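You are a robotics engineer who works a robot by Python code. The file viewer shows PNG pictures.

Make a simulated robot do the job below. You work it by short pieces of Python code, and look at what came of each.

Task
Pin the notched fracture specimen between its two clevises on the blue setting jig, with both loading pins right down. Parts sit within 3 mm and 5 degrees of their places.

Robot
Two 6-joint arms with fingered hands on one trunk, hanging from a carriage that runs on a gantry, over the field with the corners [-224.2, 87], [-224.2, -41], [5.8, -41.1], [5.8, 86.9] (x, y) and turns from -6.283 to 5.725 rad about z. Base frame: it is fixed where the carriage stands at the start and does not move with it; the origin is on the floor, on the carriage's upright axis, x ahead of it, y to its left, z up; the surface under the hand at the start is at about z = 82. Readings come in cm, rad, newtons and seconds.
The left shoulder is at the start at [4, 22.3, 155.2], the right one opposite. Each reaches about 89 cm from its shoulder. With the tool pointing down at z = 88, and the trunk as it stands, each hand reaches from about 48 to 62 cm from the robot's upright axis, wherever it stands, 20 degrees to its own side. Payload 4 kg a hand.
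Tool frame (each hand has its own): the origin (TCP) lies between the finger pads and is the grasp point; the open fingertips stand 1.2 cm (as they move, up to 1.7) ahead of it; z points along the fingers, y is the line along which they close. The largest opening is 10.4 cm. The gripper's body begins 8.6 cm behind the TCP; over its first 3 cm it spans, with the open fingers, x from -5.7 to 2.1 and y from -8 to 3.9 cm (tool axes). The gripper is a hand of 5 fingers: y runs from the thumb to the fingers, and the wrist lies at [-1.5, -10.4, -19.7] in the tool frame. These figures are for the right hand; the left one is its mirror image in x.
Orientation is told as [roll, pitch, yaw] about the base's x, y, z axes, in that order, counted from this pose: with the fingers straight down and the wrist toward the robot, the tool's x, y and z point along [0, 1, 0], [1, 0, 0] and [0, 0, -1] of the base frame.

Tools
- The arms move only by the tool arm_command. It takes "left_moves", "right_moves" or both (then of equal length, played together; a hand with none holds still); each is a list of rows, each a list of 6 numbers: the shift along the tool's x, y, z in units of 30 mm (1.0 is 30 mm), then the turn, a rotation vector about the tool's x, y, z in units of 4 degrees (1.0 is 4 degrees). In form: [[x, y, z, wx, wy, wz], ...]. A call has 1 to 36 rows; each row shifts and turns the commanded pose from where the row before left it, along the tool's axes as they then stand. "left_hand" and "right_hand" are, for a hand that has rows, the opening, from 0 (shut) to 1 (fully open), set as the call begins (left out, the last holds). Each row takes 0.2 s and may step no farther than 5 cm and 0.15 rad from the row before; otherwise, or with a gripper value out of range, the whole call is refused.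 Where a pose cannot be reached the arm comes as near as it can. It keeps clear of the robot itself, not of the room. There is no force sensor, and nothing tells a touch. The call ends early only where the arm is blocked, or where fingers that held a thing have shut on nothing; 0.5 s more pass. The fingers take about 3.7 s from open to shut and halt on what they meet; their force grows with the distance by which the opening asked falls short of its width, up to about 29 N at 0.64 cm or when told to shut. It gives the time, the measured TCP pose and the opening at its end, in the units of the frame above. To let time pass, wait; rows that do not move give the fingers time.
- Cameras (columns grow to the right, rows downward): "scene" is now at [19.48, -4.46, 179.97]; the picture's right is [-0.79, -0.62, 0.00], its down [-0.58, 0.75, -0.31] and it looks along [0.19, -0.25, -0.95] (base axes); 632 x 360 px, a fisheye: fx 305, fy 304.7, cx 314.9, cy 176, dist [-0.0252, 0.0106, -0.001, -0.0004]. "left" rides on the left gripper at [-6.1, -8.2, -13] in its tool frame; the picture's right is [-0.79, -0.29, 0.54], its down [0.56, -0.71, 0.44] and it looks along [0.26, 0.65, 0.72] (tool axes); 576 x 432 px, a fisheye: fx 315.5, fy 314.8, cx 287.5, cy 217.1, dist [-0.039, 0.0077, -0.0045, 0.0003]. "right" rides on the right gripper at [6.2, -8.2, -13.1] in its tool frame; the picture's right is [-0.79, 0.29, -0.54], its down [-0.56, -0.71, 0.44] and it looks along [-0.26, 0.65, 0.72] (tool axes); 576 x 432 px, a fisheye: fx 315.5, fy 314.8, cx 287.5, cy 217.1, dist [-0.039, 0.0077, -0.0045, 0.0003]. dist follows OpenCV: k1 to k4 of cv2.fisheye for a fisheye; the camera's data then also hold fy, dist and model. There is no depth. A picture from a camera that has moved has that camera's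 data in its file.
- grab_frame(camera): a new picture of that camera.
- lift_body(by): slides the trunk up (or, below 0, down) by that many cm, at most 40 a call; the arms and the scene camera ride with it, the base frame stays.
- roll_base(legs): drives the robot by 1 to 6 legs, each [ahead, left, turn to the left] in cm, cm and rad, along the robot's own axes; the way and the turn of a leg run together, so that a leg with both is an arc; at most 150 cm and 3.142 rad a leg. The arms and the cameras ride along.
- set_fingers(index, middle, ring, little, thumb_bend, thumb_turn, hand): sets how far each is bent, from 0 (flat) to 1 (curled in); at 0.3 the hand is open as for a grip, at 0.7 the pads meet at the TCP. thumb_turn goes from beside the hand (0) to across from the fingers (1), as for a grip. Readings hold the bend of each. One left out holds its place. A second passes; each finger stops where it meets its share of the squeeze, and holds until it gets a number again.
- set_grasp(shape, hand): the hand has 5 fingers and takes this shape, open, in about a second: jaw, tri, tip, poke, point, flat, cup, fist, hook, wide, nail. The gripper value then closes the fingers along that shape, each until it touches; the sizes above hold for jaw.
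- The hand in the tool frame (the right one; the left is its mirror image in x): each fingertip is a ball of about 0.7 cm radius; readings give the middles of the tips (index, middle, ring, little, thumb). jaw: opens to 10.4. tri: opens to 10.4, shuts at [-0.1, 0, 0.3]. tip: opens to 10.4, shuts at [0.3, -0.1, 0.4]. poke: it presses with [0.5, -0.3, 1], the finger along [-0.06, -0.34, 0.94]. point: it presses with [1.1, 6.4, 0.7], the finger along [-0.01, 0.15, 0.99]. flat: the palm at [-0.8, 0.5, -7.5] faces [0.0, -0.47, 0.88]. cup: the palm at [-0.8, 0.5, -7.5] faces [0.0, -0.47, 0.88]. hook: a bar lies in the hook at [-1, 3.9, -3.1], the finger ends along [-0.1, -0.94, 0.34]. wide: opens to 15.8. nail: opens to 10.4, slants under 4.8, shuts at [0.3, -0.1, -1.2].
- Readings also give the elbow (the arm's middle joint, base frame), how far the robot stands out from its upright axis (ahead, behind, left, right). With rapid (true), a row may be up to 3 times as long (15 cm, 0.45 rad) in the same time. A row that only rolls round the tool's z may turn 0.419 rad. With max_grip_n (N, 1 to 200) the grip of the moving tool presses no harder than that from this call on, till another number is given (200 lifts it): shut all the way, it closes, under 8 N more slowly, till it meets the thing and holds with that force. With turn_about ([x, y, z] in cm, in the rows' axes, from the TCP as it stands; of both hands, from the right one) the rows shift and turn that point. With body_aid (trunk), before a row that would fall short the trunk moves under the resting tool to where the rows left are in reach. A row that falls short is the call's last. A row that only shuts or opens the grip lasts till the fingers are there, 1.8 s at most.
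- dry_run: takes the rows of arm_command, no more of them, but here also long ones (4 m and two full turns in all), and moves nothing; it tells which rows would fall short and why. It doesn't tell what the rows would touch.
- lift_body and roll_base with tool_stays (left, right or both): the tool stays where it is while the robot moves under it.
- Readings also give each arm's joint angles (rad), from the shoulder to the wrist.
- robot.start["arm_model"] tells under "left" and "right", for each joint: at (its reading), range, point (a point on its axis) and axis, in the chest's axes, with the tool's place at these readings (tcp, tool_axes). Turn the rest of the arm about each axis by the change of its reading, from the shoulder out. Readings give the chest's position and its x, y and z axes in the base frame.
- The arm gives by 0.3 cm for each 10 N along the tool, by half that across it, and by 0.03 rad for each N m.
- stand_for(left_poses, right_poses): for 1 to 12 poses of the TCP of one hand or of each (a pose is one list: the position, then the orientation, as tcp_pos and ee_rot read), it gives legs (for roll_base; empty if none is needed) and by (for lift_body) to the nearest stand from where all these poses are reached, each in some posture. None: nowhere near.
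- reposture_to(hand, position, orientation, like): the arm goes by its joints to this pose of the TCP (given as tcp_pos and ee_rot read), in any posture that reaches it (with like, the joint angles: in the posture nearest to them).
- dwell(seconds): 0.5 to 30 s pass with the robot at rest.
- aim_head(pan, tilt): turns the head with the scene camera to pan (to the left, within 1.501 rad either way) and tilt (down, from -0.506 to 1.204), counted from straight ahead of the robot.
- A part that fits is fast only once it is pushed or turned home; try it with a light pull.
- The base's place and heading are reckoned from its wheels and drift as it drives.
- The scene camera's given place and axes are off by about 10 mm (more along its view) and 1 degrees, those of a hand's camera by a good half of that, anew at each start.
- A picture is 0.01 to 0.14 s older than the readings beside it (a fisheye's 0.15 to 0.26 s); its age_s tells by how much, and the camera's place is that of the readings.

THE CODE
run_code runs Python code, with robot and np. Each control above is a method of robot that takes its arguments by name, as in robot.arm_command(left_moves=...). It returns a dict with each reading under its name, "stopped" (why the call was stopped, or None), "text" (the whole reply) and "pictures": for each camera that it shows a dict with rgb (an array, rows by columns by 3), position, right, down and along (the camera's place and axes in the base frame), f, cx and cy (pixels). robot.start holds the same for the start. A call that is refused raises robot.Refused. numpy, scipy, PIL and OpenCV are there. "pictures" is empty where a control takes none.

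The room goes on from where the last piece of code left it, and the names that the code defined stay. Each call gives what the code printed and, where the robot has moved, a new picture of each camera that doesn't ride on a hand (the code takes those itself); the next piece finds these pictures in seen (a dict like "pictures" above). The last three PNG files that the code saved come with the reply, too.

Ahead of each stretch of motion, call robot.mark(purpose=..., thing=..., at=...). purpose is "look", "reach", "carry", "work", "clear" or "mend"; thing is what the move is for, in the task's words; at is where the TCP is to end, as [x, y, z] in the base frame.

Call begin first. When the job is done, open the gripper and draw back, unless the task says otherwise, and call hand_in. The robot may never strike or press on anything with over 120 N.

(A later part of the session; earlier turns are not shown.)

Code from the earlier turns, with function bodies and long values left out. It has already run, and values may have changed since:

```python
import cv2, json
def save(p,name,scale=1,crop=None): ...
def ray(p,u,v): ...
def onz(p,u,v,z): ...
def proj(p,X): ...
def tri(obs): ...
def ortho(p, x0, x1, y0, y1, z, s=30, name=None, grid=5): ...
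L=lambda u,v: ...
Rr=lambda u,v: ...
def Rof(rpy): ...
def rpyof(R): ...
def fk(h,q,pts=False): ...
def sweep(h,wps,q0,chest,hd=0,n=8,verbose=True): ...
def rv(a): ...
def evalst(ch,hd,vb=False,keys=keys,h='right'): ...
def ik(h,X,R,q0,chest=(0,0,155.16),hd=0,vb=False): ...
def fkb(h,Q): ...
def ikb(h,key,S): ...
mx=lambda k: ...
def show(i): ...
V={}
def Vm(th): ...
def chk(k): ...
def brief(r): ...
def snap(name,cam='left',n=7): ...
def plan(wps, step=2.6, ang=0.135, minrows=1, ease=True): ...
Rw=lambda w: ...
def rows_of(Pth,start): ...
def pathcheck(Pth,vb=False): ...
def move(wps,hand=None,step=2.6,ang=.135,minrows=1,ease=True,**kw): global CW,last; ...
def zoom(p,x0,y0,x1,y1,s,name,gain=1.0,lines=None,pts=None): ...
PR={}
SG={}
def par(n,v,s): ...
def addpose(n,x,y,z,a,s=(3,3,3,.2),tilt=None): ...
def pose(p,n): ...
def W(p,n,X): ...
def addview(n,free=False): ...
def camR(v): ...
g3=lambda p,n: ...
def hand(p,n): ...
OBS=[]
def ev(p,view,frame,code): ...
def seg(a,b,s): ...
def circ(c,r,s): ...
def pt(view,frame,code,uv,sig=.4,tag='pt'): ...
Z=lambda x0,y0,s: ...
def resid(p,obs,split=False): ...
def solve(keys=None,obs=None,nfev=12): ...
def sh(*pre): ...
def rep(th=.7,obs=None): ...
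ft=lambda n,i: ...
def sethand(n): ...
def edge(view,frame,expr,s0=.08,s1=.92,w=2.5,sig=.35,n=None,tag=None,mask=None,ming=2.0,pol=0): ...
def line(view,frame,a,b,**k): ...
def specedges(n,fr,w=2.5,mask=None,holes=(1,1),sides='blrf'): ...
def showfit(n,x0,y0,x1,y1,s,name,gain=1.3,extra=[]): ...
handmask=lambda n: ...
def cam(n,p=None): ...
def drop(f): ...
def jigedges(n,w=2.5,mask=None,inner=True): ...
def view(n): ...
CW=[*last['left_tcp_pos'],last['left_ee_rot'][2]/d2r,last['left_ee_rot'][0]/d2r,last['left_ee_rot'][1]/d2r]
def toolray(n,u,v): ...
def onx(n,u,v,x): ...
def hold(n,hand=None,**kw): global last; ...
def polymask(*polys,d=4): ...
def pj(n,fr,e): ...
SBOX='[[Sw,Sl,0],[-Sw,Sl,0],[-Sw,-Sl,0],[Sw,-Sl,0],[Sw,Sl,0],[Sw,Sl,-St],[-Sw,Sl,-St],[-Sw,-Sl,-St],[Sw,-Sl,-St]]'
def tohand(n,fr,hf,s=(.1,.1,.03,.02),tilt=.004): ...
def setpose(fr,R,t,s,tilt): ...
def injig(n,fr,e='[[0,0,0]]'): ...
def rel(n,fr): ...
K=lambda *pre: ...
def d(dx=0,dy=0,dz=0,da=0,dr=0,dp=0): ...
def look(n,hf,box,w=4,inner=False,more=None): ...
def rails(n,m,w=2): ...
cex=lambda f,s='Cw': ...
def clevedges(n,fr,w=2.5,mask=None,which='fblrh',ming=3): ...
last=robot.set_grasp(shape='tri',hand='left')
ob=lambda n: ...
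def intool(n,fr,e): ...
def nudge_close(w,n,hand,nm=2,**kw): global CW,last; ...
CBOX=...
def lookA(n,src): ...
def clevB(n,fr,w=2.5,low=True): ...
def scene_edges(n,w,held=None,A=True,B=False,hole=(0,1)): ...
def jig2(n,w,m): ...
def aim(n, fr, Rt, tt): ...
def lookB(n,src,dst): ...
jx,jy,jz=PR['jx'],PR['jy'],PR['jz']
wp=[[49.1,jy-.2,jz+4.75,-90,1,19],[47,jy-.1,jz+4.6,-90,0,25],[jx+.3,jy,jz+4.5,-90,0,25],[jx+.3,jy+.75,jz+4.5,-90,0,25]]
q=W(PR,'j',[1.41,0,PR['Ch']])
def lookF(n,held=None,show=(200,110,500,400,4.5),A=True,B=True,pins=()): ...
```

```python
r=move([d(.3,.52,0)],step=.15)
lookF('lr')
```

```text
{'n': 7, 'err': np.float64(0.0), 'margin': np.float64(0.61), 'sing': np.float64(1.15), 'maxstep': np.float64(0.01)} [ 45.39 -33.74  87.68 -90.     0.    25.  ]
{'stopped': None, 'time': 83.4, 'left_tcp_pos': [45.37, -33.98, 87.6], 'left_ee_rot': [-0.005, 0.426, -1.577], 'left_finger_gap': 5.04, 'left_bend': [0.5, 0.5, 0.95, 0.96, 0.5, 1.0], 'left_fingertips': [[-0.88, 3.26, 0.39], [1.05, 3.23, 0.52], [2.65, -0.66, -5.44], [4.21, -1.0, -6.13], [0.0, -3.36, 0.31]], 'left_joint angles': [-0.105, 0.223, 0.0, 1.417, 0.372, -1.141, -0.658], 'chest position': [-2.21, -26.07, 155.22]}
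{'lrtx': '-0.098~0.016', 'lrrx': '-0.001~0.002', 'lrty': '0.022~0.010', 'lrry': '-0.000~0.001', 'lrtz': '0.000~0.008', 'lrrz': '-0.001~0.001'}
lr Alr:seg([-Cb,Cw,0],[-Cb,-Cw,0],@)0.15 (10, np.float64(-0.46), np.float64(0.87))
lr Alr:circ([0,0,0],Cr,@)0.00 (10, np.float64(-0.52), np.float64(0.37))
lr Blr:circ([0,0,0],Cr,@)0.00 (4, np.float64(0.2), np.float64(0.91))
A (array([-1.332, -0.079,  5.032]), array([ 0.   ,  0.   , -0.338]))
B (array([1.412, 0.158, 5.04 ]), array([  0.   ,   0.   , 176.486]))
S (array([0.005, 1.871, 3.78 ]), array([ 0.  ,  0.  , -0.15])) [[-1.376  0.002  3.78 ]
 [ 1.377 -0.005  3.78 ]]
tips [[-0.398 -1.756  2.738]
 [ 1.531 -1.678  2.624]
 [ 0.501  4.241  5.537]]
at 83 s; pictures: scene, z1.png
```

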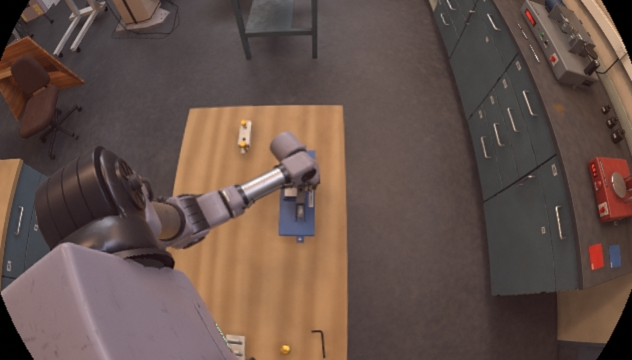

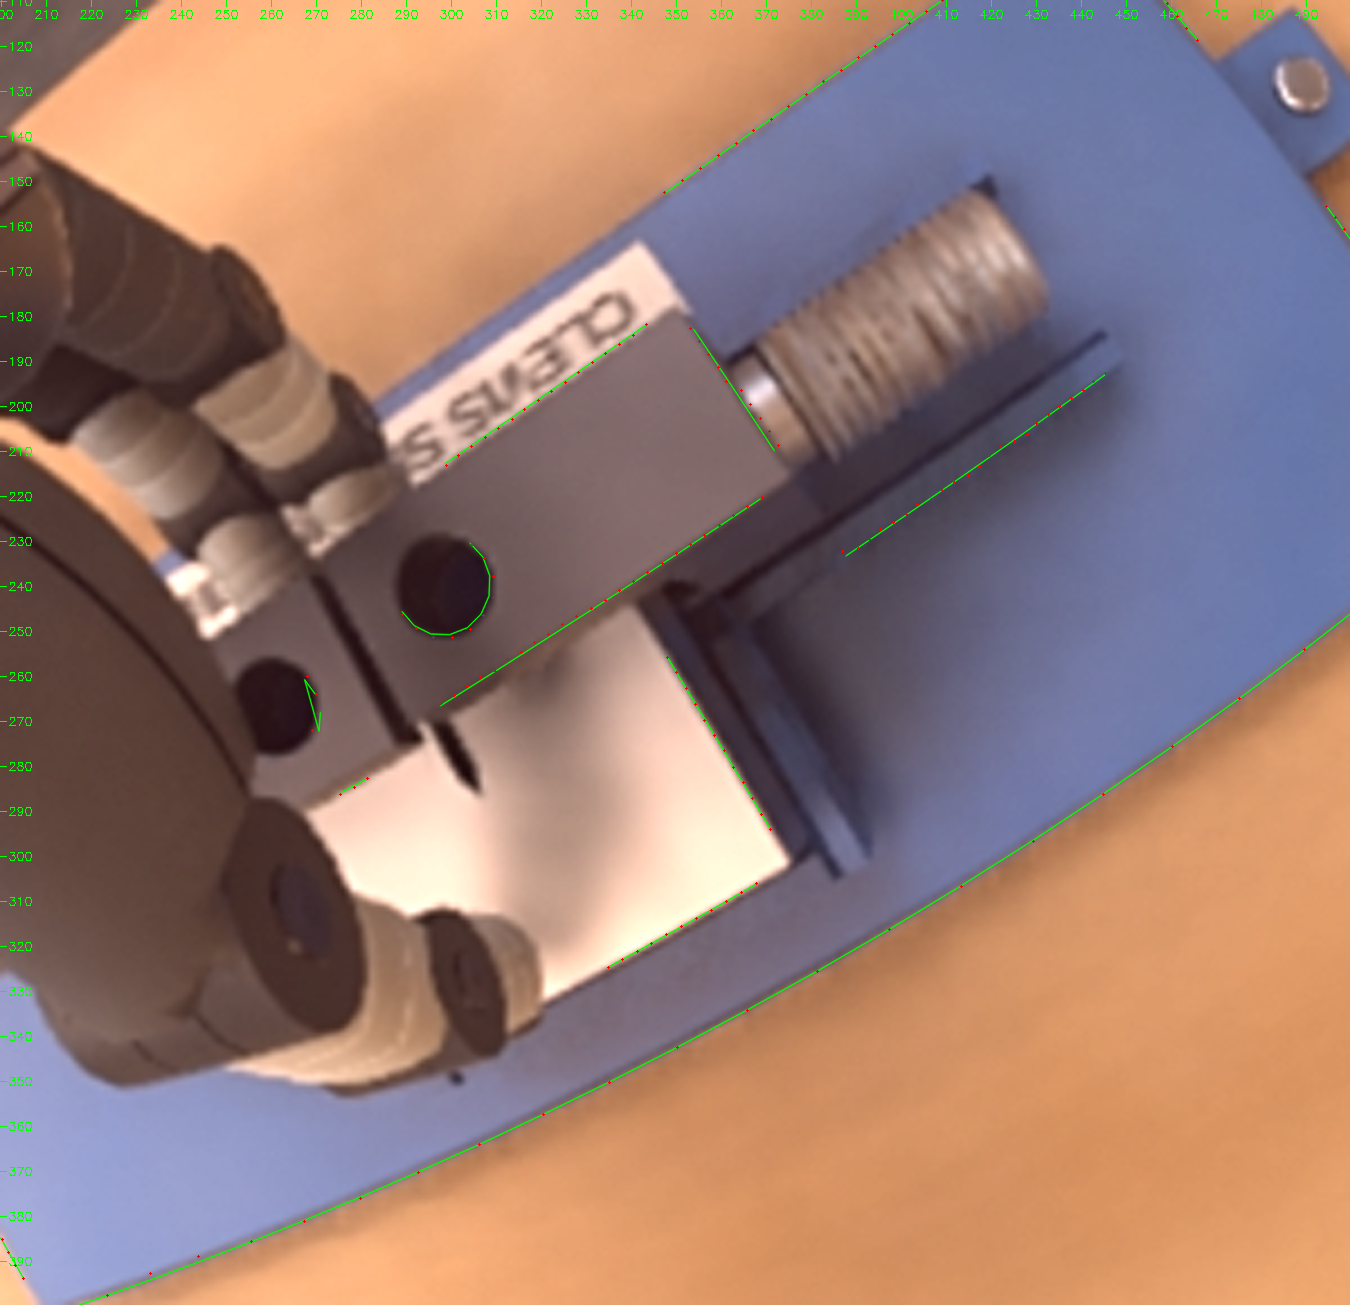

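```python
robot.mark(purpose='reach',thing='first loading pin',at=[60.3,-14.6,88.4])
wp=[d(0,-.9,.15),[45.8,-35.2,90.5,-89,0,18],[49.5,-33.5,93.5,-82,0,5]]
print(pathcheck(plan(wp,1.2,.12)))
r=move(wp,step=1.2,ang=.12)
R,t=pose(PR,'Slr');setpose('SG',R,t,(.3,.3,.02,.04),.004)
lookF('ls',show=(270,180,520,400,5.5))
```

```text
{'n': 10, 'err': np.float64(0.01), 'margin': np.float64(0.61), 'sing': np.float64(0.84), 'maxstep': np.float64(0.07)}
{'n': 10, 'err': np.float64(0.01), 'margin': np.float64(0.61), 'sing': np.float64(0.84), 'maxstep': np.float64(0.07)} [ 49.5 -33.5  93.5 -82.    0.    5. ]
{'stopped': None, 'time': 85.9, 'left_tcp_pos': [49.45, -33.32, 93.45], 'left_ee_rot': [0.001, 0.089, -1.431], 'left_finger_gap': 4.96, 'left_bend': [0.51, 0.51, 0.95, 0.96, 0.51, 1.0], 'left_fingertips': [[-0.77, 3.19, 0.41], [1.03, 3.25, 0.4], [2.65, -0.66, -5.44], [4.21, -1.0, -6.13], [0.0, -3.36, 0.31]], 'left_joint angles': [-0.314, 0.487, 0.0, 1.667, 0.744, -0.836, -0.517], 'chest position': [-2.2, -26.01, 155.22]}
{'lstx': '-0.004~0.034', 'lsrx': '-0.002~0.002', 'lsty': '-0.032~0.022', 'lsry': '0.001~0.002', 'lstz': '0.004~0.015', 'lsrz': '0.003~0.001'}
ls j:seg([-pl,py1,-pt],[pl,py1,-pt],@)0.02 (24, np.float64(-0.49), np.float64(0.66))
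A (array([-1.364, -0.062,  5.037]), array([0.   , 0.   , 0.008]))
B (array([1.355, 0.036, 5.041]), array([  0.   ,   0.   , 178.502]))
S (array([-0.038,  1.9  ,  3.783]), array([0.   , 0.   , 0.055])) [[-1.412  0.027  3.783]
 [ 1.34   0.029  3.783]]
tips [[ 4.306 -1.601  9.581]
 [ 6.095 -1.4    9.588]
 [ 4.121  4.958 10.251]]
at 86 s; pictures: scene, z1.png
```

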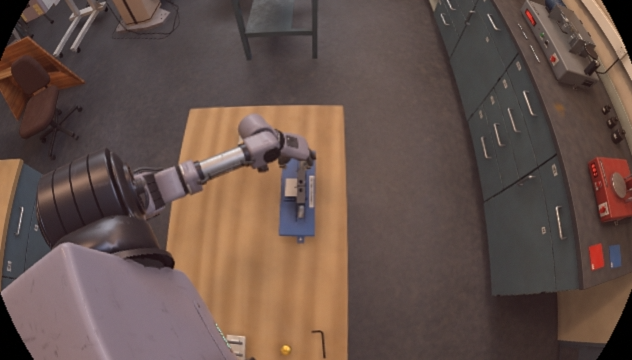

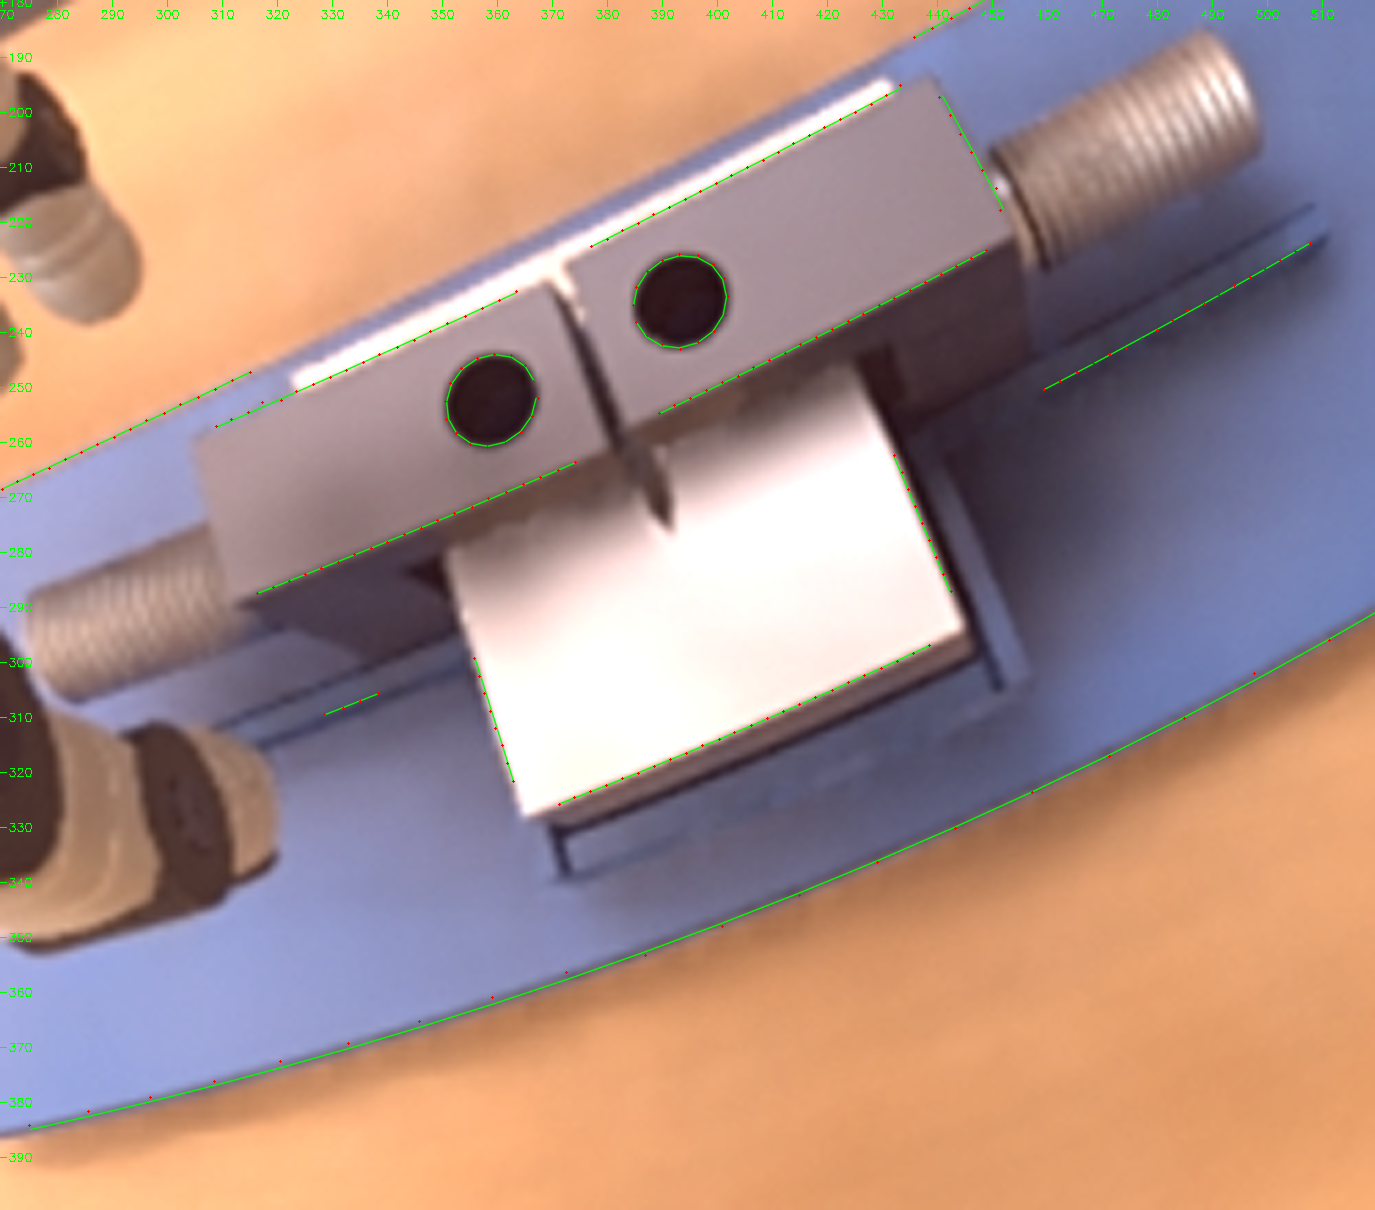

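```python
for f,src in(('SG','Sls'),('AF','Als'),('BF','Bls')): R,t=pose(PR,src);setpose(f,R,t,(.1,.1,.02,.02),.004 if f=='SG' else None)
for n_,v,s in [('Pr',.82,.2),('Ph',1.6,.3),('Pq',.52,.1),('Pl',6.4,.5)]: par(n_,v,s)
V['l0']['rd']={k:v for k,v in robot.start.items() if k not in('pictures','text','arm_model')};addview('l0');sethand('l0')
for k,s in zip('xyz',(.3,.3,.1)): SG['l0t'+k]=(0,s);SG['l0r'+k]=(0,.004)
addpose('P1',60.3,-14.6,88.7,0,(2,2,2,1e-4));addpose('P2',68.6,-13.8,88.8,0,(2,2,2,1e-4))
z0=Z(395,155,7);z6=Z(400,0,8)
pt('l0','P1','0,0,0',z0(709,657));pt('l6','P1','0,0,0',z6(247,243),.7);pt('l0','P2','0,0,0',z0(244,176));pt('l6','P1','0,0,-Pl',z6(402,866),1)
par('kz',84.8,1);par('kxx',64,1);par('kyy',-13.7,1);par('kd',4.6,1)
pt('l0','w','kxx,kyy,kz',z0(484,583));pt('l6','w','kxx,kyy,kz',z6(699,443));pt('l6','w','P2x,P2y,kz',z6(1105,295),.7);pt('l0','w','P2x,P2y,kz',z0(294,326),.7)
PK=lambda:[o for o in OBS if o[1] in('P1','P2') or 'kz' in o[6]]
solve(K('P','l0','kz','kxx','kyy'),PK());sh('P','l0','kz');rep(.3,PK())
def pinang(n,fr):
    q=ev(PR,n,fr,'[[0,0,0],[1,0,0],[0,1,0],[0,0,1]]');c=(q[1:]-q[0])@(cam(n)['position']-q[0]);return np.arctan2(c[1],c[0]),np.hypot(c[0],c[1])
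def silx(n,fr,r,z0,z1,sg):
    a,dd=pinang(n,fr);b=a+sg*np.arccos(PR[r]/dd);return 'seg([%.4f*%s,%.4f*%s,%s],[%.4f*%s,%.4f*%s,%s],@)'%(np.cos(b),r,np.sin(b),r,z0,np.cos(b),r,np.sin(b),r,z1)
def pinedges(n,fr,w=2,parts='tHhbSse',mask=None,s0='-3.2',ming=2):
    a=pinang(n,fr)[0]/2/np.pi;k=dict(w=w,mask=mask,ming=ming)
    if 't' in parts: edge(n,fr,'circ([0,0,-.04],Pr-.02,@)',a+.3,a+.7,n=10,tag=fr+'t',**k)
    if 'b' in parts: edge(n,fr,'circ([0,0,-Ph+.04],Pr-.02,@)',a-.2,a+.2,n=10,tag=fr+'b',**k)
    if 'H' in parts: edge(n,fr,silx(n,fr,'Pr','-.2','-Ph+.2',1),n=5,tag=fr+'H',**k)
    if 'h' in parts: edge(n,fr,silx(n,fr,'Pr','-.2','-Ph+.2',-1),n=5,tag=fr+'h',**k)
    if 'S' in parts: edge(n,fr,silx(n,fr,'Pq',s0,'-Pl+.3',1),n=10,tag=fr+'S',**k)
    if 's' in parts: edge(n,fr,silx(n,fr,'Pq',s0,'-Pl+.3',-1),n=10,tag=fr+'s',**k)
    if 'e' in parts: edge(n,fr,'circ([0,0,-Pl+.04],Pq-.02,@)',a-.17,a+.17,n=7,tag=fr+'e',**k)
def pex(n,fr):
    a=pinang(n,fr)[0]/2/np.pi
    return [(fr,'circ([0,0,0],Pr,np.linspace(0,1,24))'),(fr,'circ([0,0,-Ph],Pr,np.linspace(%f,%f,12))'%(a-.25,a+.25)),(fr,'circ([0,0,-Pl],Pq,np.linspace(%f,%f,12))'%(a-.25,a+.25))]+[(fr,silx(n,fr,r_,a0,a1,s).replace('@','[0,1]')) for r_,a0,a1 in(('Pr','0','-Ph'),('Pq','-Ph','-Pl')) for s in(1,-1)]
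PBOX='np.r_[circ([0,0,0],Pr,np.linspace(0,1,9)),circ([0,0,-Ph],Pr,np.linspace(0,1,9))]'
PALL='np.r_[circ([0,0,0],Pr,np.linspace(0,1,9)),circ([0,0,-Ph],Pr,np.linspace(0,1,9)),circ([0,0,-Pl],Pq,np.linspace(0,1,9))]'
for w in(3,1.5):
    pinedges('l6','P1',w);pinedges('l6','P2',w,'b');pinedges('l0','P1',w,'tHhb');pinedges('l0','P2',w,'tHhb')
    for s in(1,-1): edge('l6','P2',silx('l6','P2','Pq','-2.4','-3.6',s),w=w,tag='P2s%d'%s)
    solve(K('P','l0','kz','kxx','kyy'),PK())
sh('P','l0','kz');rep(.4,PK());showfit('l6',400,0,576,130,7,'z2.png',1.2,extra=pex('l6','P1'))
p1=g3(PR,'P1')
wp=[[55,-25,95,-35,0,0],[p1[0]-.3,p1[1]+.2,93.6,5,0,0]]
print(pathcheck(plan(wp+[[p1[0],p1[1],88.3,5,0,0]],2),True))
```

```text
{'Pr': '0.820~0.200', 'Ph': '1.600~0.300', 'Pq': '0.520~0.100', 'Pl': '6.281~0.144', 'l0tx': '0.001~0.088', 'l0rx': '0.001~0.004', 'l0ty': '0.184~0.243', 'l0ry': '0.001~0.004', 'l0tz': '-0.019~0.097', 'l0rz': '0.000~0.004', 'P1x': '59.593~0.085', 'P1y': '-14.855~0.206', 'P1z': '88.679~0.152', 'P1a': '0.000~0.000', 'P2x': '68.265~0.183', 'P2y': '-13.966~0.200', 'P2z': '88.651~0.224', 'P2a': '-0.000~0.000', 'kz': '84.644~0.198'}
l6 pt:0,0,-Pl [ 0.6 -0.1]
l0 pt:P2x,P2y,kz [0.2 0.4]
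{'Pr': '0.973~0.008', 'Ph': '1.666~0.020', 'Pq': '0.592~0.007', 'Pl': '6.292~0.054', 'l0tx': '-0.038~0.061', 'l0rx': '0.001~0.004', 'l0ty': '0.108~0.153', 'l0ry': '0.000~0.003', 'l0tz': '-0.013~0.091', 'l0rz': '0.001~0.004', 'P1x': '59.567~0.038', 'P1y': '-14.845~0.105', 'P1z': '88.758~0.076', 'P1a': '0.000~0.000', 'P2x': '68.207~0.100', 'P2y': '-14.001~0.106', 'P2z': '88.700~0.076', 'P2a': '-0.000~0.000', 'kz': '84.693~0.107'}
l0 pt:0,0,0 [-0.7  0.2]
l6 pt:0,0,0 [-1.2 -1. ]
l6 pt:0,0,-Pl [ 0.1 -0.7]
l0 pt:P2x,P2y,kz [0.2 0.6]
l6 P1H (5, np.float64(-0.21), np.float64(0.51))
l6 P1S (10, np.float64(0.0), np.float64(0.58))
l6 P1e (7, np.float64(0.02), np.float64(0.41))
l0 P1H (5, np.float64(-0.72), np.float64(0.73))
[ 49.8 -33.1  93.7 -79.5] [-0.32  0.49  0.    1.67  0.73 -0.81 -0.46] 0.0
[ 50.4 -32.4  93.9 -74.6] [-0.35  0.51  0.    1.68  0.68 -0.76 -0.35] 0.0
[ 51.3 -31.2  94.3 -67.2] [-0.4   0.52  0.    1.7   0.6  -0.69 -0.17] 0.0
[ 52.2 -29.9  94.6 -59.8] [-0.44  0.53  0.    1.7   0.48 -0.63  0.04] 0.0
[ 53.  -28.5  94.8 -52.3] [-0.47  0.53  0.    1.69  0.35 -0.58  0.25] 0.0
[ 53.9 -27.1  94.9 -44.9] [-0.5   0.54  0.    1.67  0.21 -0.56  0.48] 0.0
[ 54.7 -25.5  95.  -37.4] [-0.52  0.54  0.    1.65  0.07 -0.56  0.71] 0.0
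[ 55.5 -23.8  95.  -29.9] [-0.54  0.55  0.    1.63 -0.03 -0.58  0.91] 0.0
[ 56.3 -22.1  94.9 -22.7] [-0.55  0.57  0.    1.61 -0.11 -0.61  1.09] 0.0
[ 57.  -20.3  94.8 -15.7] [-0.56  0.58  0.    1.59 -0.16 -0.65  1.25] 0.0
[ 57.7 -18.5  94.6  -8.9] [-0.57  0.59  0.    1.57 -0.19 -0.69  1.38] 0.0
[ 58.4 -16.7  94.4  -2.3] [-0.57  0.6   0.    1.55 -0.2  -0.74  1.49] 0.0
[ 59.1 -14.9  93.9   4. ] [-0.57  0.61  0.    1.51 -0.2  -0.77  1.58] 0.0
[ 59.4 -14.7  92.2   5. ] [-0.52  0.57  0.    1.43 -0.22 -0.73  1.58] 0.0
[ 59.5 -14.7  90.2   5. ] [-0.47  0.53  0.    1.33 -0.26 -0.68  1.57] 0.0
[ 59.6 -14.8  88.9   5. ] [-0.43  0.51  0.    1.26 -0.29 -0.64  1.57] 0.0
[ 59.6 -14.8  88.3   5. ] [-0.41  0.5   0.    1.23 -0.3  -0.62  1.57] 0.0
{'n': 17, 'err': np.float64(0.0), 'margin': np.float64(0.58), 'sing': np.float64(0.56), 'maxstep': np.float64(0.23)}
at 86 s; pictures: z2.png
```

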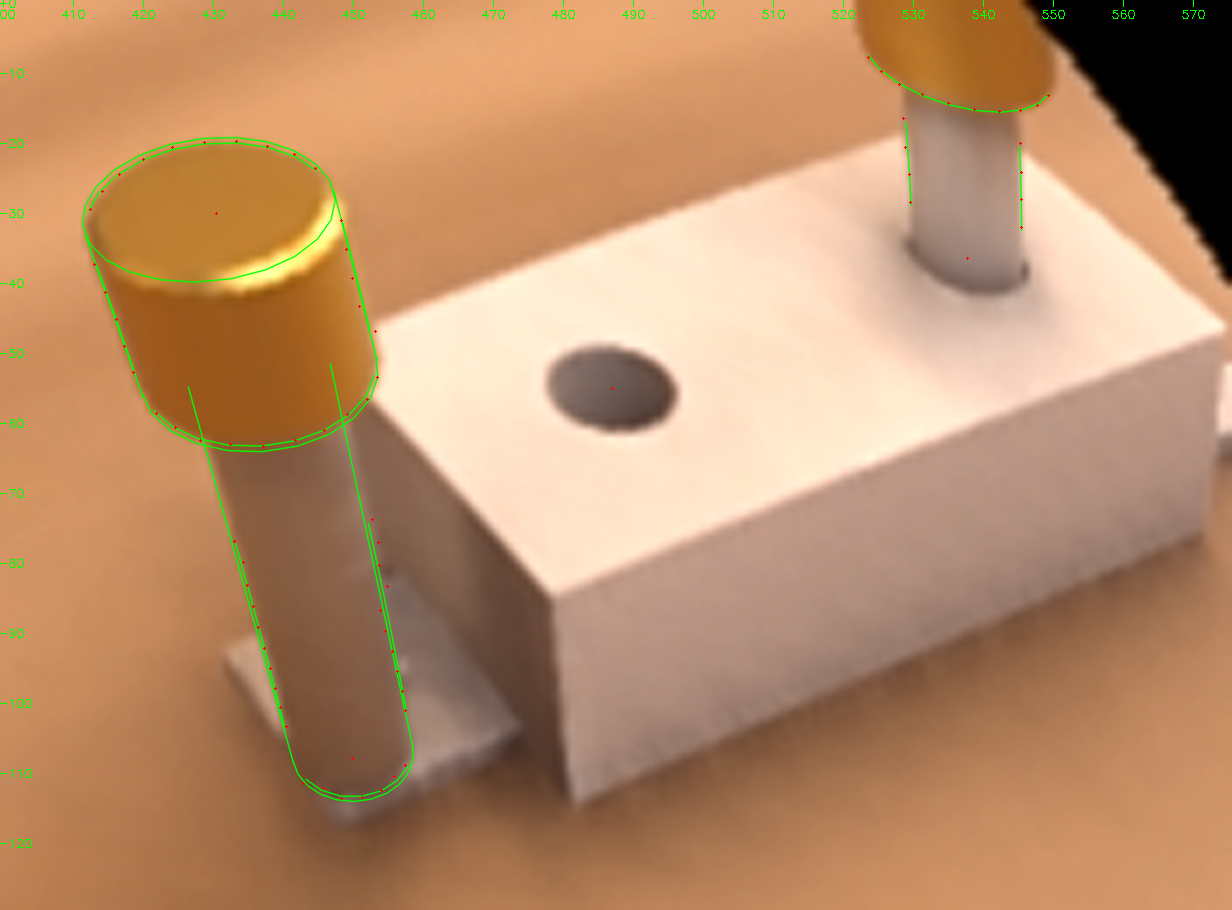

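```python
r=move(wp,step=2,hand=.36)
view('lt');zoom(V['lt'],270,170,420,350,7,'z1.png',1.2,lines=[pj('lt',f,e) for f,e in pex('lt','P1')+pex('lt','P2')]);zoom(V['lt'],305,250,405,340,11,'z2.png',1.4)
```

```text
{'n': 14, 'err': np.float64(0.01), 'margin': np.float64(0.59), 'sing': np.float64(0.56), 'maxstep': np.float64(0.23)} [ 59.27 -14.65  93.6    5.     0.     0.  ]
{'stopped': None, 'time': 89.1, 'left_tcp_pos': [59.26, -14.75, 93.52], 'left_ee_rot': [-0.003, 0.003, 0.085], 'left_finger_gap': 3.91, 'left_bend': [0.55, 0.56, 0.95, 0.96, 0.54, 1.0], 'left_fingertips': [[-0.76, 2.51, 0.42], [1.01, 2.65, 0.36], [2.65, -0.66, -5.44], [4.21, -1.0, -6.13], [0.02, -2.62, 0.3]], 'left_joint angles': [-0.557, 0.606, 0.0, 1.489, -0.192, -0.764, 1.59], 'chest position': [-2.19, -26.02, 155.22]}
at 89 s; pictures: scene, z1.png, z2.png
```

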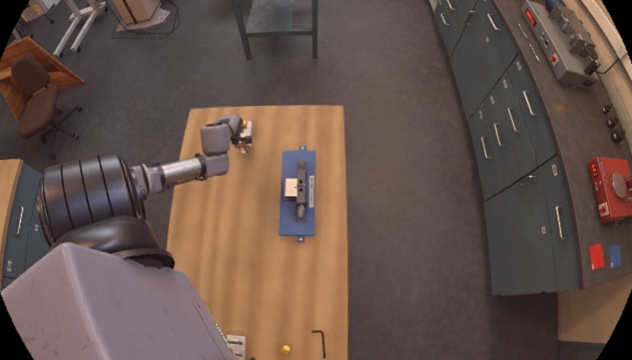

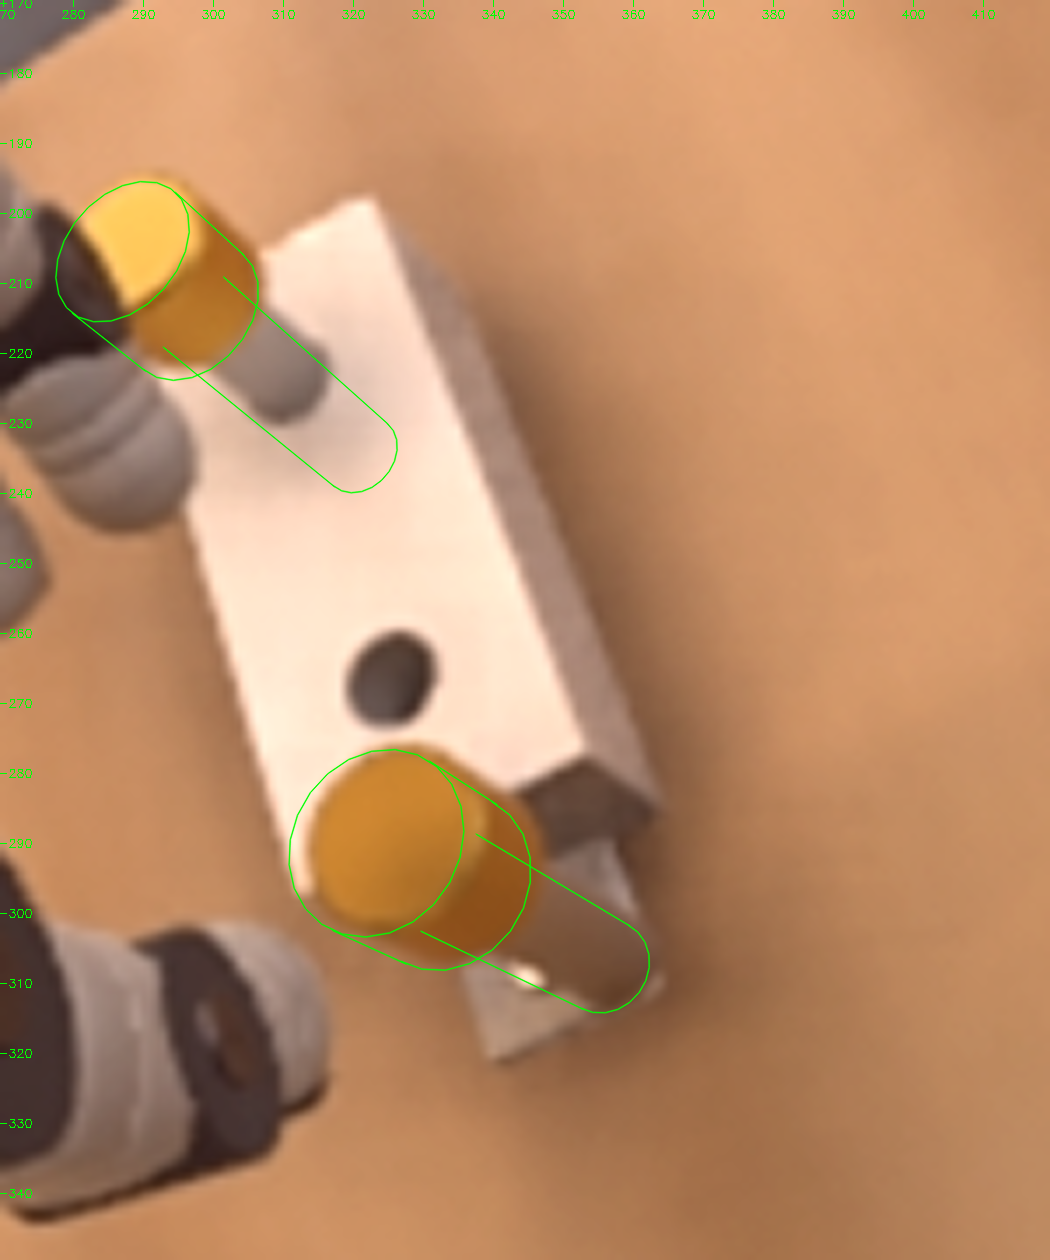

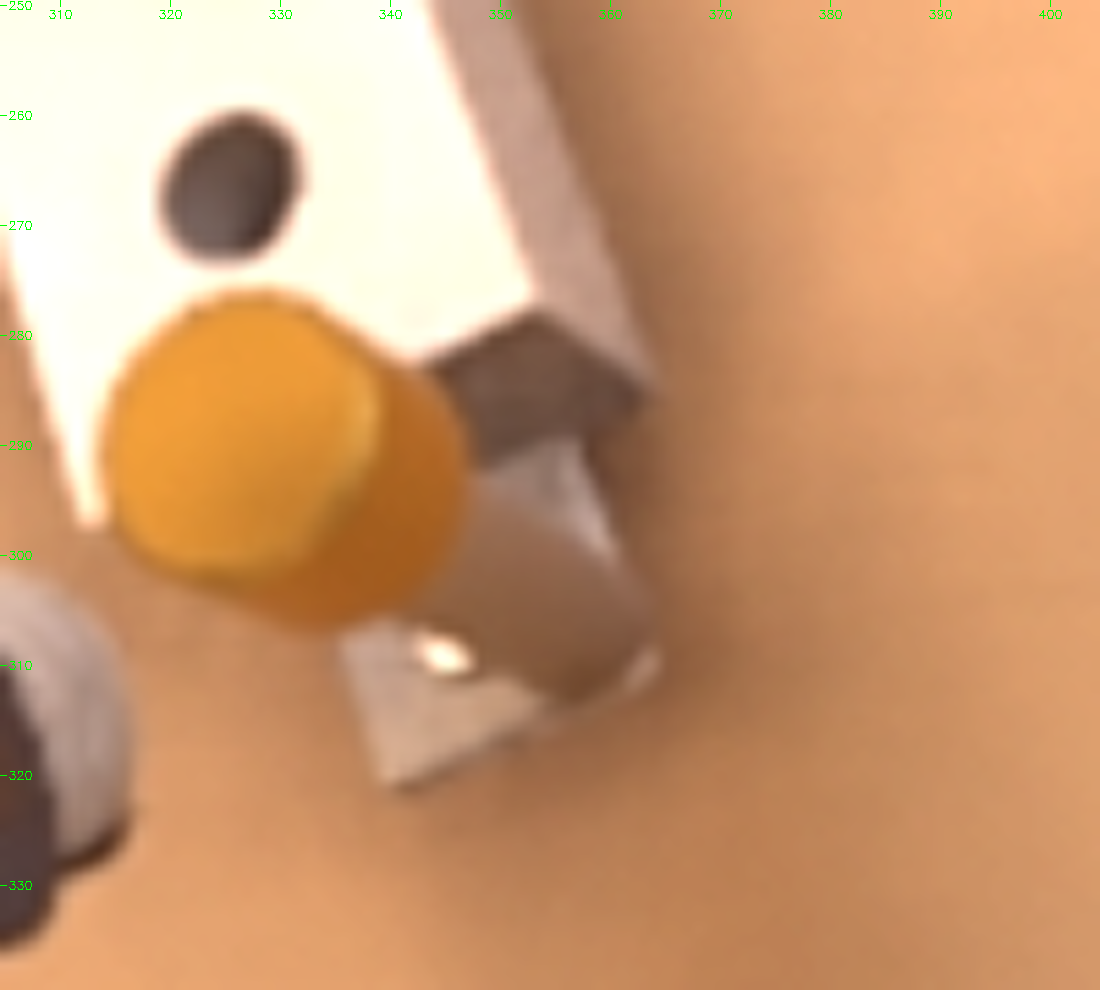

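```python
def pinedges(n,fr,w=2,parts='tHhbSse',mask=None,s0='-3.2',ming=2):
    a=pinang(n,fr)[0]/2/np.pi;k=dict(w=w,mask=mask,ming=ming)
    if 't' in parts: edge(n,fr,'circ([0,0,-.05],Pr-.04,@)',a+.3,a+.7,n=10,tag=fr+'t',**k)
    if 'b' in parts: edge(n,fr,'circ([0,0,-Ph+.05],Pr-.04,@)',a-.2,a+.2,n=10,tag=fr+'b',**k)
    if 'H' in parts: edge(n,fr,silx(n,fr,'Pr','-.2','-Ph+.2',1),n=5,tag=fr+'H',**k)
    if 'h' in parts: edge(n,fr,silx(n,fr,'Pr','-.2','-Ph+.2',-1),n=5,tag=fr+'h',**k)
    if 'S' in parts: edge(n,fr,silx(n,fr,'Pq',s0,'-Pl+.4',1),n=10,tag=fr+'S',**k)
    if 's' in parts: edge(n,fr,silx(n,fr,'Pq',s0,'-Pl+.4',-1),n=10,tag=fr+'s',**k)
    if 'e' in parts: edge(n,fr,'circ([0,0,-Pl+.05],Pq-.04,@)',a-.17,a+.17,n=7,tag=fr+'e',**k)
pt('lt','w','kxx,kyy,kz',Z(305,250,11)(230,187),.3);drop(lambda o:o[0]=='l6' and o[1]=='P1' and o[6].startswith('pt'))
mk=np.zeros((432,576),np.uint8);mk[:,:288]=1
for w in(4,1.5):
    pinedges('lt','P1',w);pinedges('lt','P2',w,'tHhb',mask=mk);pinedges('l6','P1',1.5);pinedges('l6','P2',1.5,'b');pinedges('l0','P1',1.5,'tHhb');pinedges('l0','P2',1.5,'tHhb')
    for s in(1,-1): edge('lt','P2',silx('lt','P2','Pq','-2.9','-3.8',s),w=w,tag='P2s%d'%s)
    solve(K('P','l0','lt','l6','kz','kxx','kyy'),PK()+[o for o in ob('l6') if o[1] in('j','S2')])
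sh('P','lt','kz');rep(.4,PK());print(intool('lt','P1','[[0,0,0]]'))
def aimpt(n,fr,X,yaw):
    Rh,th=hand(PR,n);q=ev(PR,n,fr,'[[0,0,0]]')[0];t=q-Rw([0,0,0,yaw,0,0])@np.array(X)
    return [*(np.array(CW[:3])+t-th),yaw,0,0]
w_=aimpt('lt','P1',[.15,.1,-.42],5);print(w_)
r=move([[w_[0],w_[1],90.8,5,0,0],w_],step=1.2)
view('lu');zoom(V['lu'],240,180,390,350,7,'z1.png',1.2,lines=[pj('lu',f,e) for f,e in pex('lu','P1')+pex('lu','P2')])
```

```text
{'Pr': '0.981~0.006', 'Ph': '1.703~0.017', 'Pq': '0.587~0.005', 'Pl': '6.319~0.040', 'P1x': '59.543~0.029', 'P1y': '-14.920~0.074', 'P1z': '88.841~0.060', 'P1a': '0.000~0.000', 'P2x': '68.170~0.073', 'P2y': '-14.054~0.078', 'P2z': '88.774~0.064', 'P2a': '-0.000~0.000', 'kz': '84.757~0.086', 'lttx': '0.032~0.029', 'ltrx': '-0.002~0.002', 'ltty': '0.151~0.045', 'ltry': '-0.000~0.002', 'lttz': '-0.053~0.053', 'ltrz': '-0.001~0.002'}
l0 pt:0,0,0 [-0.6  0.1]
l0 pt:P2x,P2y,kz [0.2 0.6]
lt P1S (10, np.float64(-0.21), np.float64(0.54))
lt P1s (10, np.float64(0.01), np.float64(0.44))
lt P2t (3, np.float64(0.5), np.float64(0.28))
lt P2h [1.3 0.5]
l6 P1H (5, np.float64(-0.52), np.float64(0.52))
l6 P1S (10, np.float64(0.03), np.float64(0.59))
l6 P1e (7, np.float64(-0.03), np.float64(0.4))
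l0 P1H (5, np.float64(-0.52), np.float64(0.77))
l0 P1h (4, np.float64(-0.2), np.float64(0.43))
[[-0.3    0.222  4.601]]
[np.float64(59.4173691365683), np.float64(-15.101497809990294), np.float64(88.57935703118855), 5, 0, 0]
{'n': 7, 'err': np.float64(0.01), 'margin': np.float64(0.6), 'sing': np.float64(0.64), 'maxstep': np.float64(0.05)} [ 59.42 -15.1   88.58   5.     0.     0.  ]
{'stopped': None, 'time': 90.9, 'left_tcp_pos': [59.36, -15.12, 88.49], 'left_ee_rot': [-0.003, 0.003, 0.083], 'left_finger_gap': 3.91, 'left_bend': [0.55, 0.56, 0.95, 0.96, 0.54, 1.0], 'left_fingertips': [[-0.76, 2.51, 0.42], [1.01, 2.65, 0.36], [2.65, -0.66, -5.44], [4.21, -1.0, -6.13], [0.02, -2.62, 0.3]], 'left_joint angles': [-0.421, 0.499, 0.0, 1.244, -0.291, -0.628, 1.562], 'chest position': [-2.19, -26.02, 155.22]}
at 91 s; pictures: scene, z1.png
```

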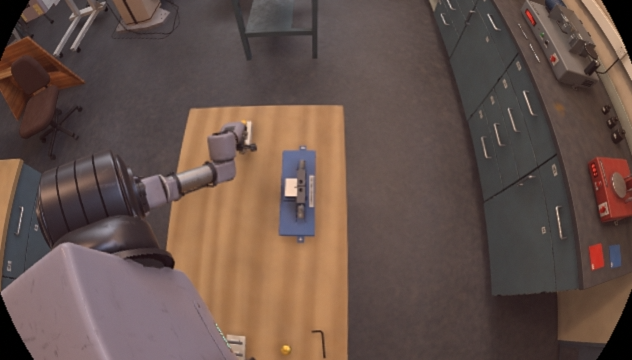

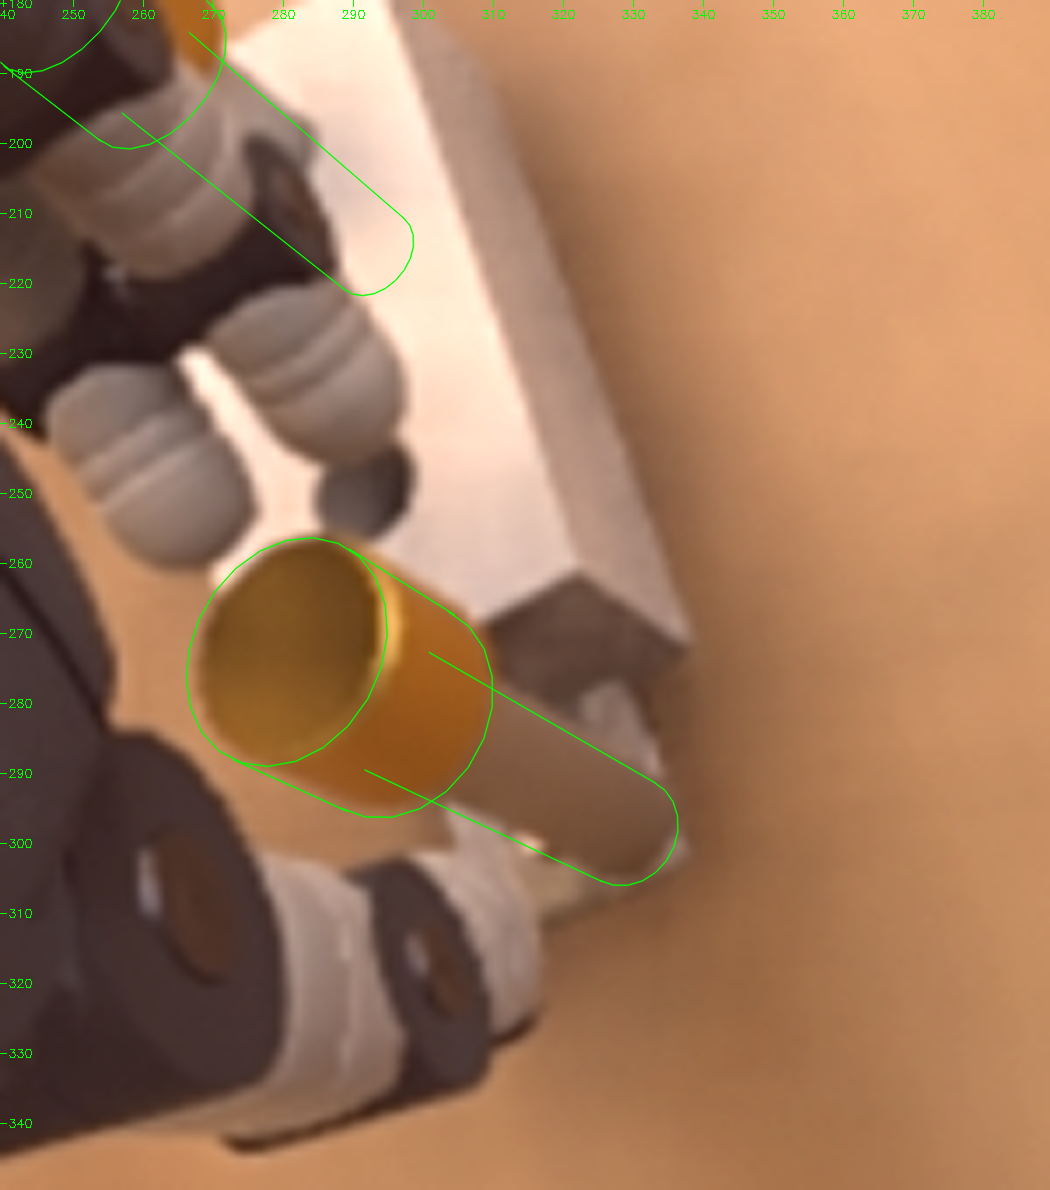

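```python
for w in(2.5,1.5):
    pinedges('lu','P1',w);solve(K('P','l0','lt','lu','l6','kz','kxx','kyy'),PK()+[o for o in ob('l6') if o[1] in('j','S2')])
sh('P','lu');rep(.3,ob('lu'));print(intool('lu','P1','[[0,0,0],[0,0,-Pl]]'));print(pj('lu','t',str(last['left_fingertips'])))
```

```text
{'Pr': '0.982~0.005', 'Ph': '1.698~0.015', 'Pq': '0.586~0.004', 'Pl': '6.296~0.035', 'P1x': '59.535~0.026', 'P1y': '-14.954~0.065', 'P1z': '88.868~0.053', 'P1a': '0.000~0.000', 'P2x': '68.150~0.067', 'P2y': '-14.083~0.069', 'P2z': '88.798~0.058', 'P2a': '-0.000~0.000', 'lutx': '-0.002~0.030', 'lurx': '0.001~0.002', 'luty': '0.067~0.040', 'lury': '0.002~0.002', 'lutz': '-0.033~0.044', 'lurz': '0.000~0.003'}
lu P1S (10, np.float64(-0.17), np.float64(0.69))
lu P1s (9, np.float64(0.04), np.float64(0.33))
lu P1e (7, np.float64(0.02), np.float64(0.37))
[[ 0.071  0.074 -0.33 ]
 [ 0.078  0.105  5.966]]
[[287.651 236.703]
 [264.578 249.551]
 [182.104 275.642]
 [152.467 291.358]
 [302.02  314.525]]
at 91 s; pictures: none, as the robot has not moved
```

```python
nudge_close(d(0,.06,-.12),8,0,max_grip_n=8)
view('lv');tohand('lu','P1','hP',(.3,.3,.15,1e-4),.1)
zoom(V['lv'],240,200,390,350,7,'z1.png',1.3,lines=[pj('lv',f,e) for f,e in pex('lv','hP')])
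```

```text
{'stopped': None, 'time': 94.5, 'left_tcp_pos': [59.49, -15.08, 88.37], 'left_ee_rot': [-0.003, 0.003, 0.083], 'left_finger_gap': 1.24, 'left_bend': [0.68, 0.69, 1.0, 1.0, 0.62, 1.0], 'left_fingertips': [[-0.55, 1.13, 0.33], [1.0, 0.86, 0.35], [2.66, -0.5, -6.6], [4.32, -0.71, -7.13], [0.01, -1.78, 0.29]], 'left_joint angles': [-0.417, 0.497, 0.0, 1.236, -0.295, -0.623, 1.562], 'chest position': [-2.18, -26.02, 155.22]}
at 95 s; pictures: scene, z1.png
```

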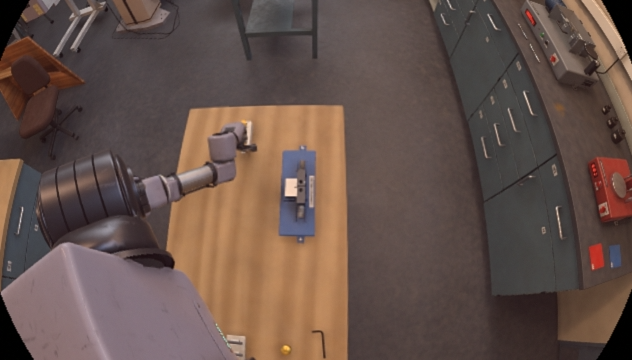

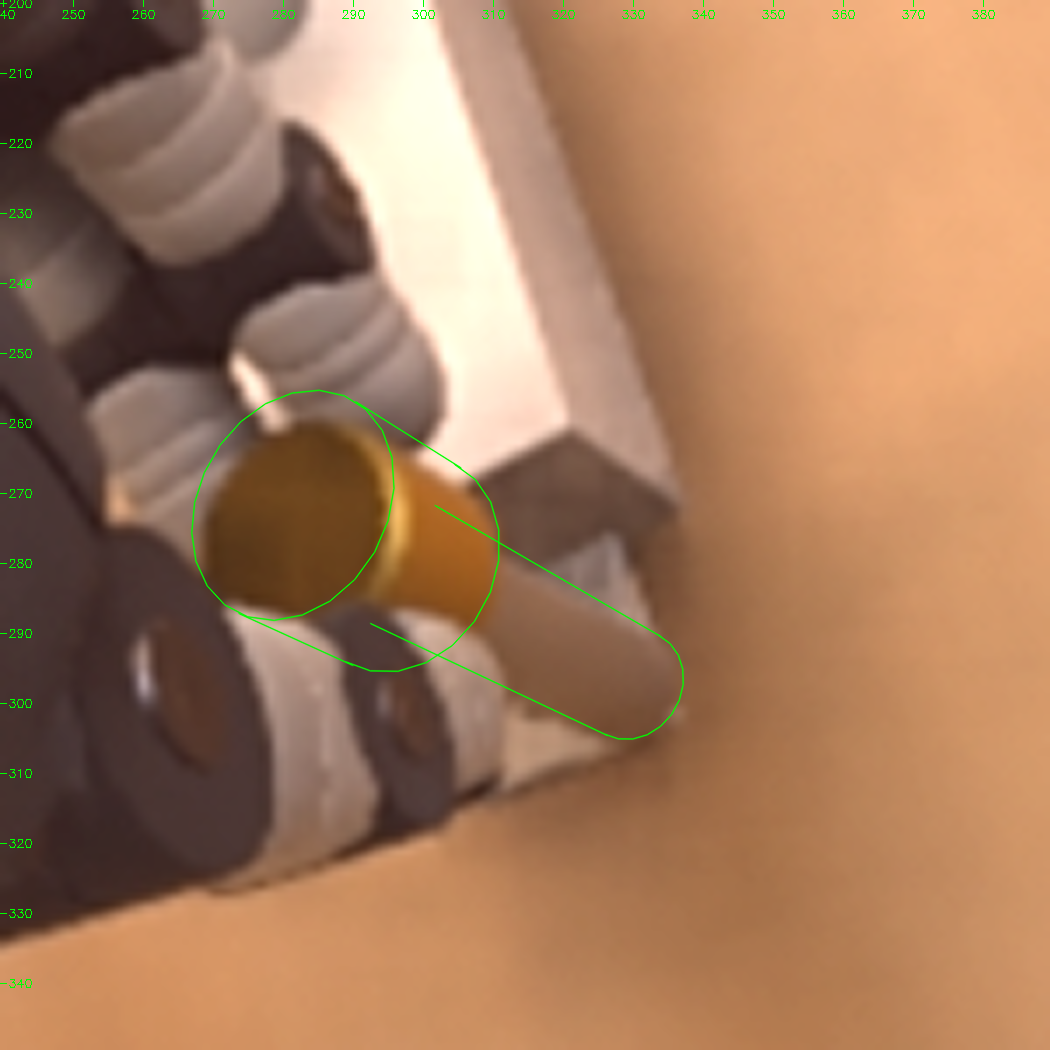

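```python
print(tri([(cam('l6'),431.7,92.5),(cam('lt'),339.3,320.7)]),tri([(cam('l6'),473.8,102.8),(cam('lt'),356.8,289.5)]),tri([(cam('l6'),481.7,114.5),(cam('lt'),364.5,285.3)]))
print(PR['P1z']-PR['Pl'])
n='lv';PR['hPz']+=.1;SG['hPz']=(PR['hPz'],.05);PR['hPx']-=.25;PR['hPv']-=.04
def thumbmask():
    m=np.zeros((432,576),np.uint8);cv2.fillPoly(m,[np.array([[240,268],[268,278],[274,283],[302,283],[313,290],[315,305],[300,340],[240,340]])],1);return m
def pinfit(n,fr,ws=(3,1.5,1.2),parts='tHhbSse',mask=None,show=True):
    m=thumbmask() if mask is None else thumbmask()|mask
    for w in ws: pinedges(n,fr,w,parts,mask=m);solve(K(fr),[o for o in ob(n) if o[1]==fr])
    sh(fr);rep(.4,[o for o in ob(n) if o[1]==fr])
pinfit(n,'hP');showfit(n,250,240,360,330,10,'z1.png',1.3)
```

```text
(array([ 59.147, -12.909,  82.369]), [array([ 0.1, -0.1]), array([0. , 0.1])]) (array([ 61.119, -15.396,  82.559]), [array([-0.5,  0.4]), array([-0.2, -0.5])]) (array([ 61.343, -16.049,  81.983]), [array([-0.1,  0.1]), array([-0. , -0.1])])
82.57212523941101
{'hPx': '-0.247~0.035', 'hPy': '0.057~0.022', 'hPz': '0.446~0.045', 'hPa': '-0.083~0.000', 'hPu': '0.001~0.003', 'hPv': '-0.039~0.004'}
lv hPS (9, np.float64(0.18), np.float64(0.48))
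lv hPs (5, np.float64(-0.45), np.float64(0.42))
at 95 s; pictures: z1.png
```

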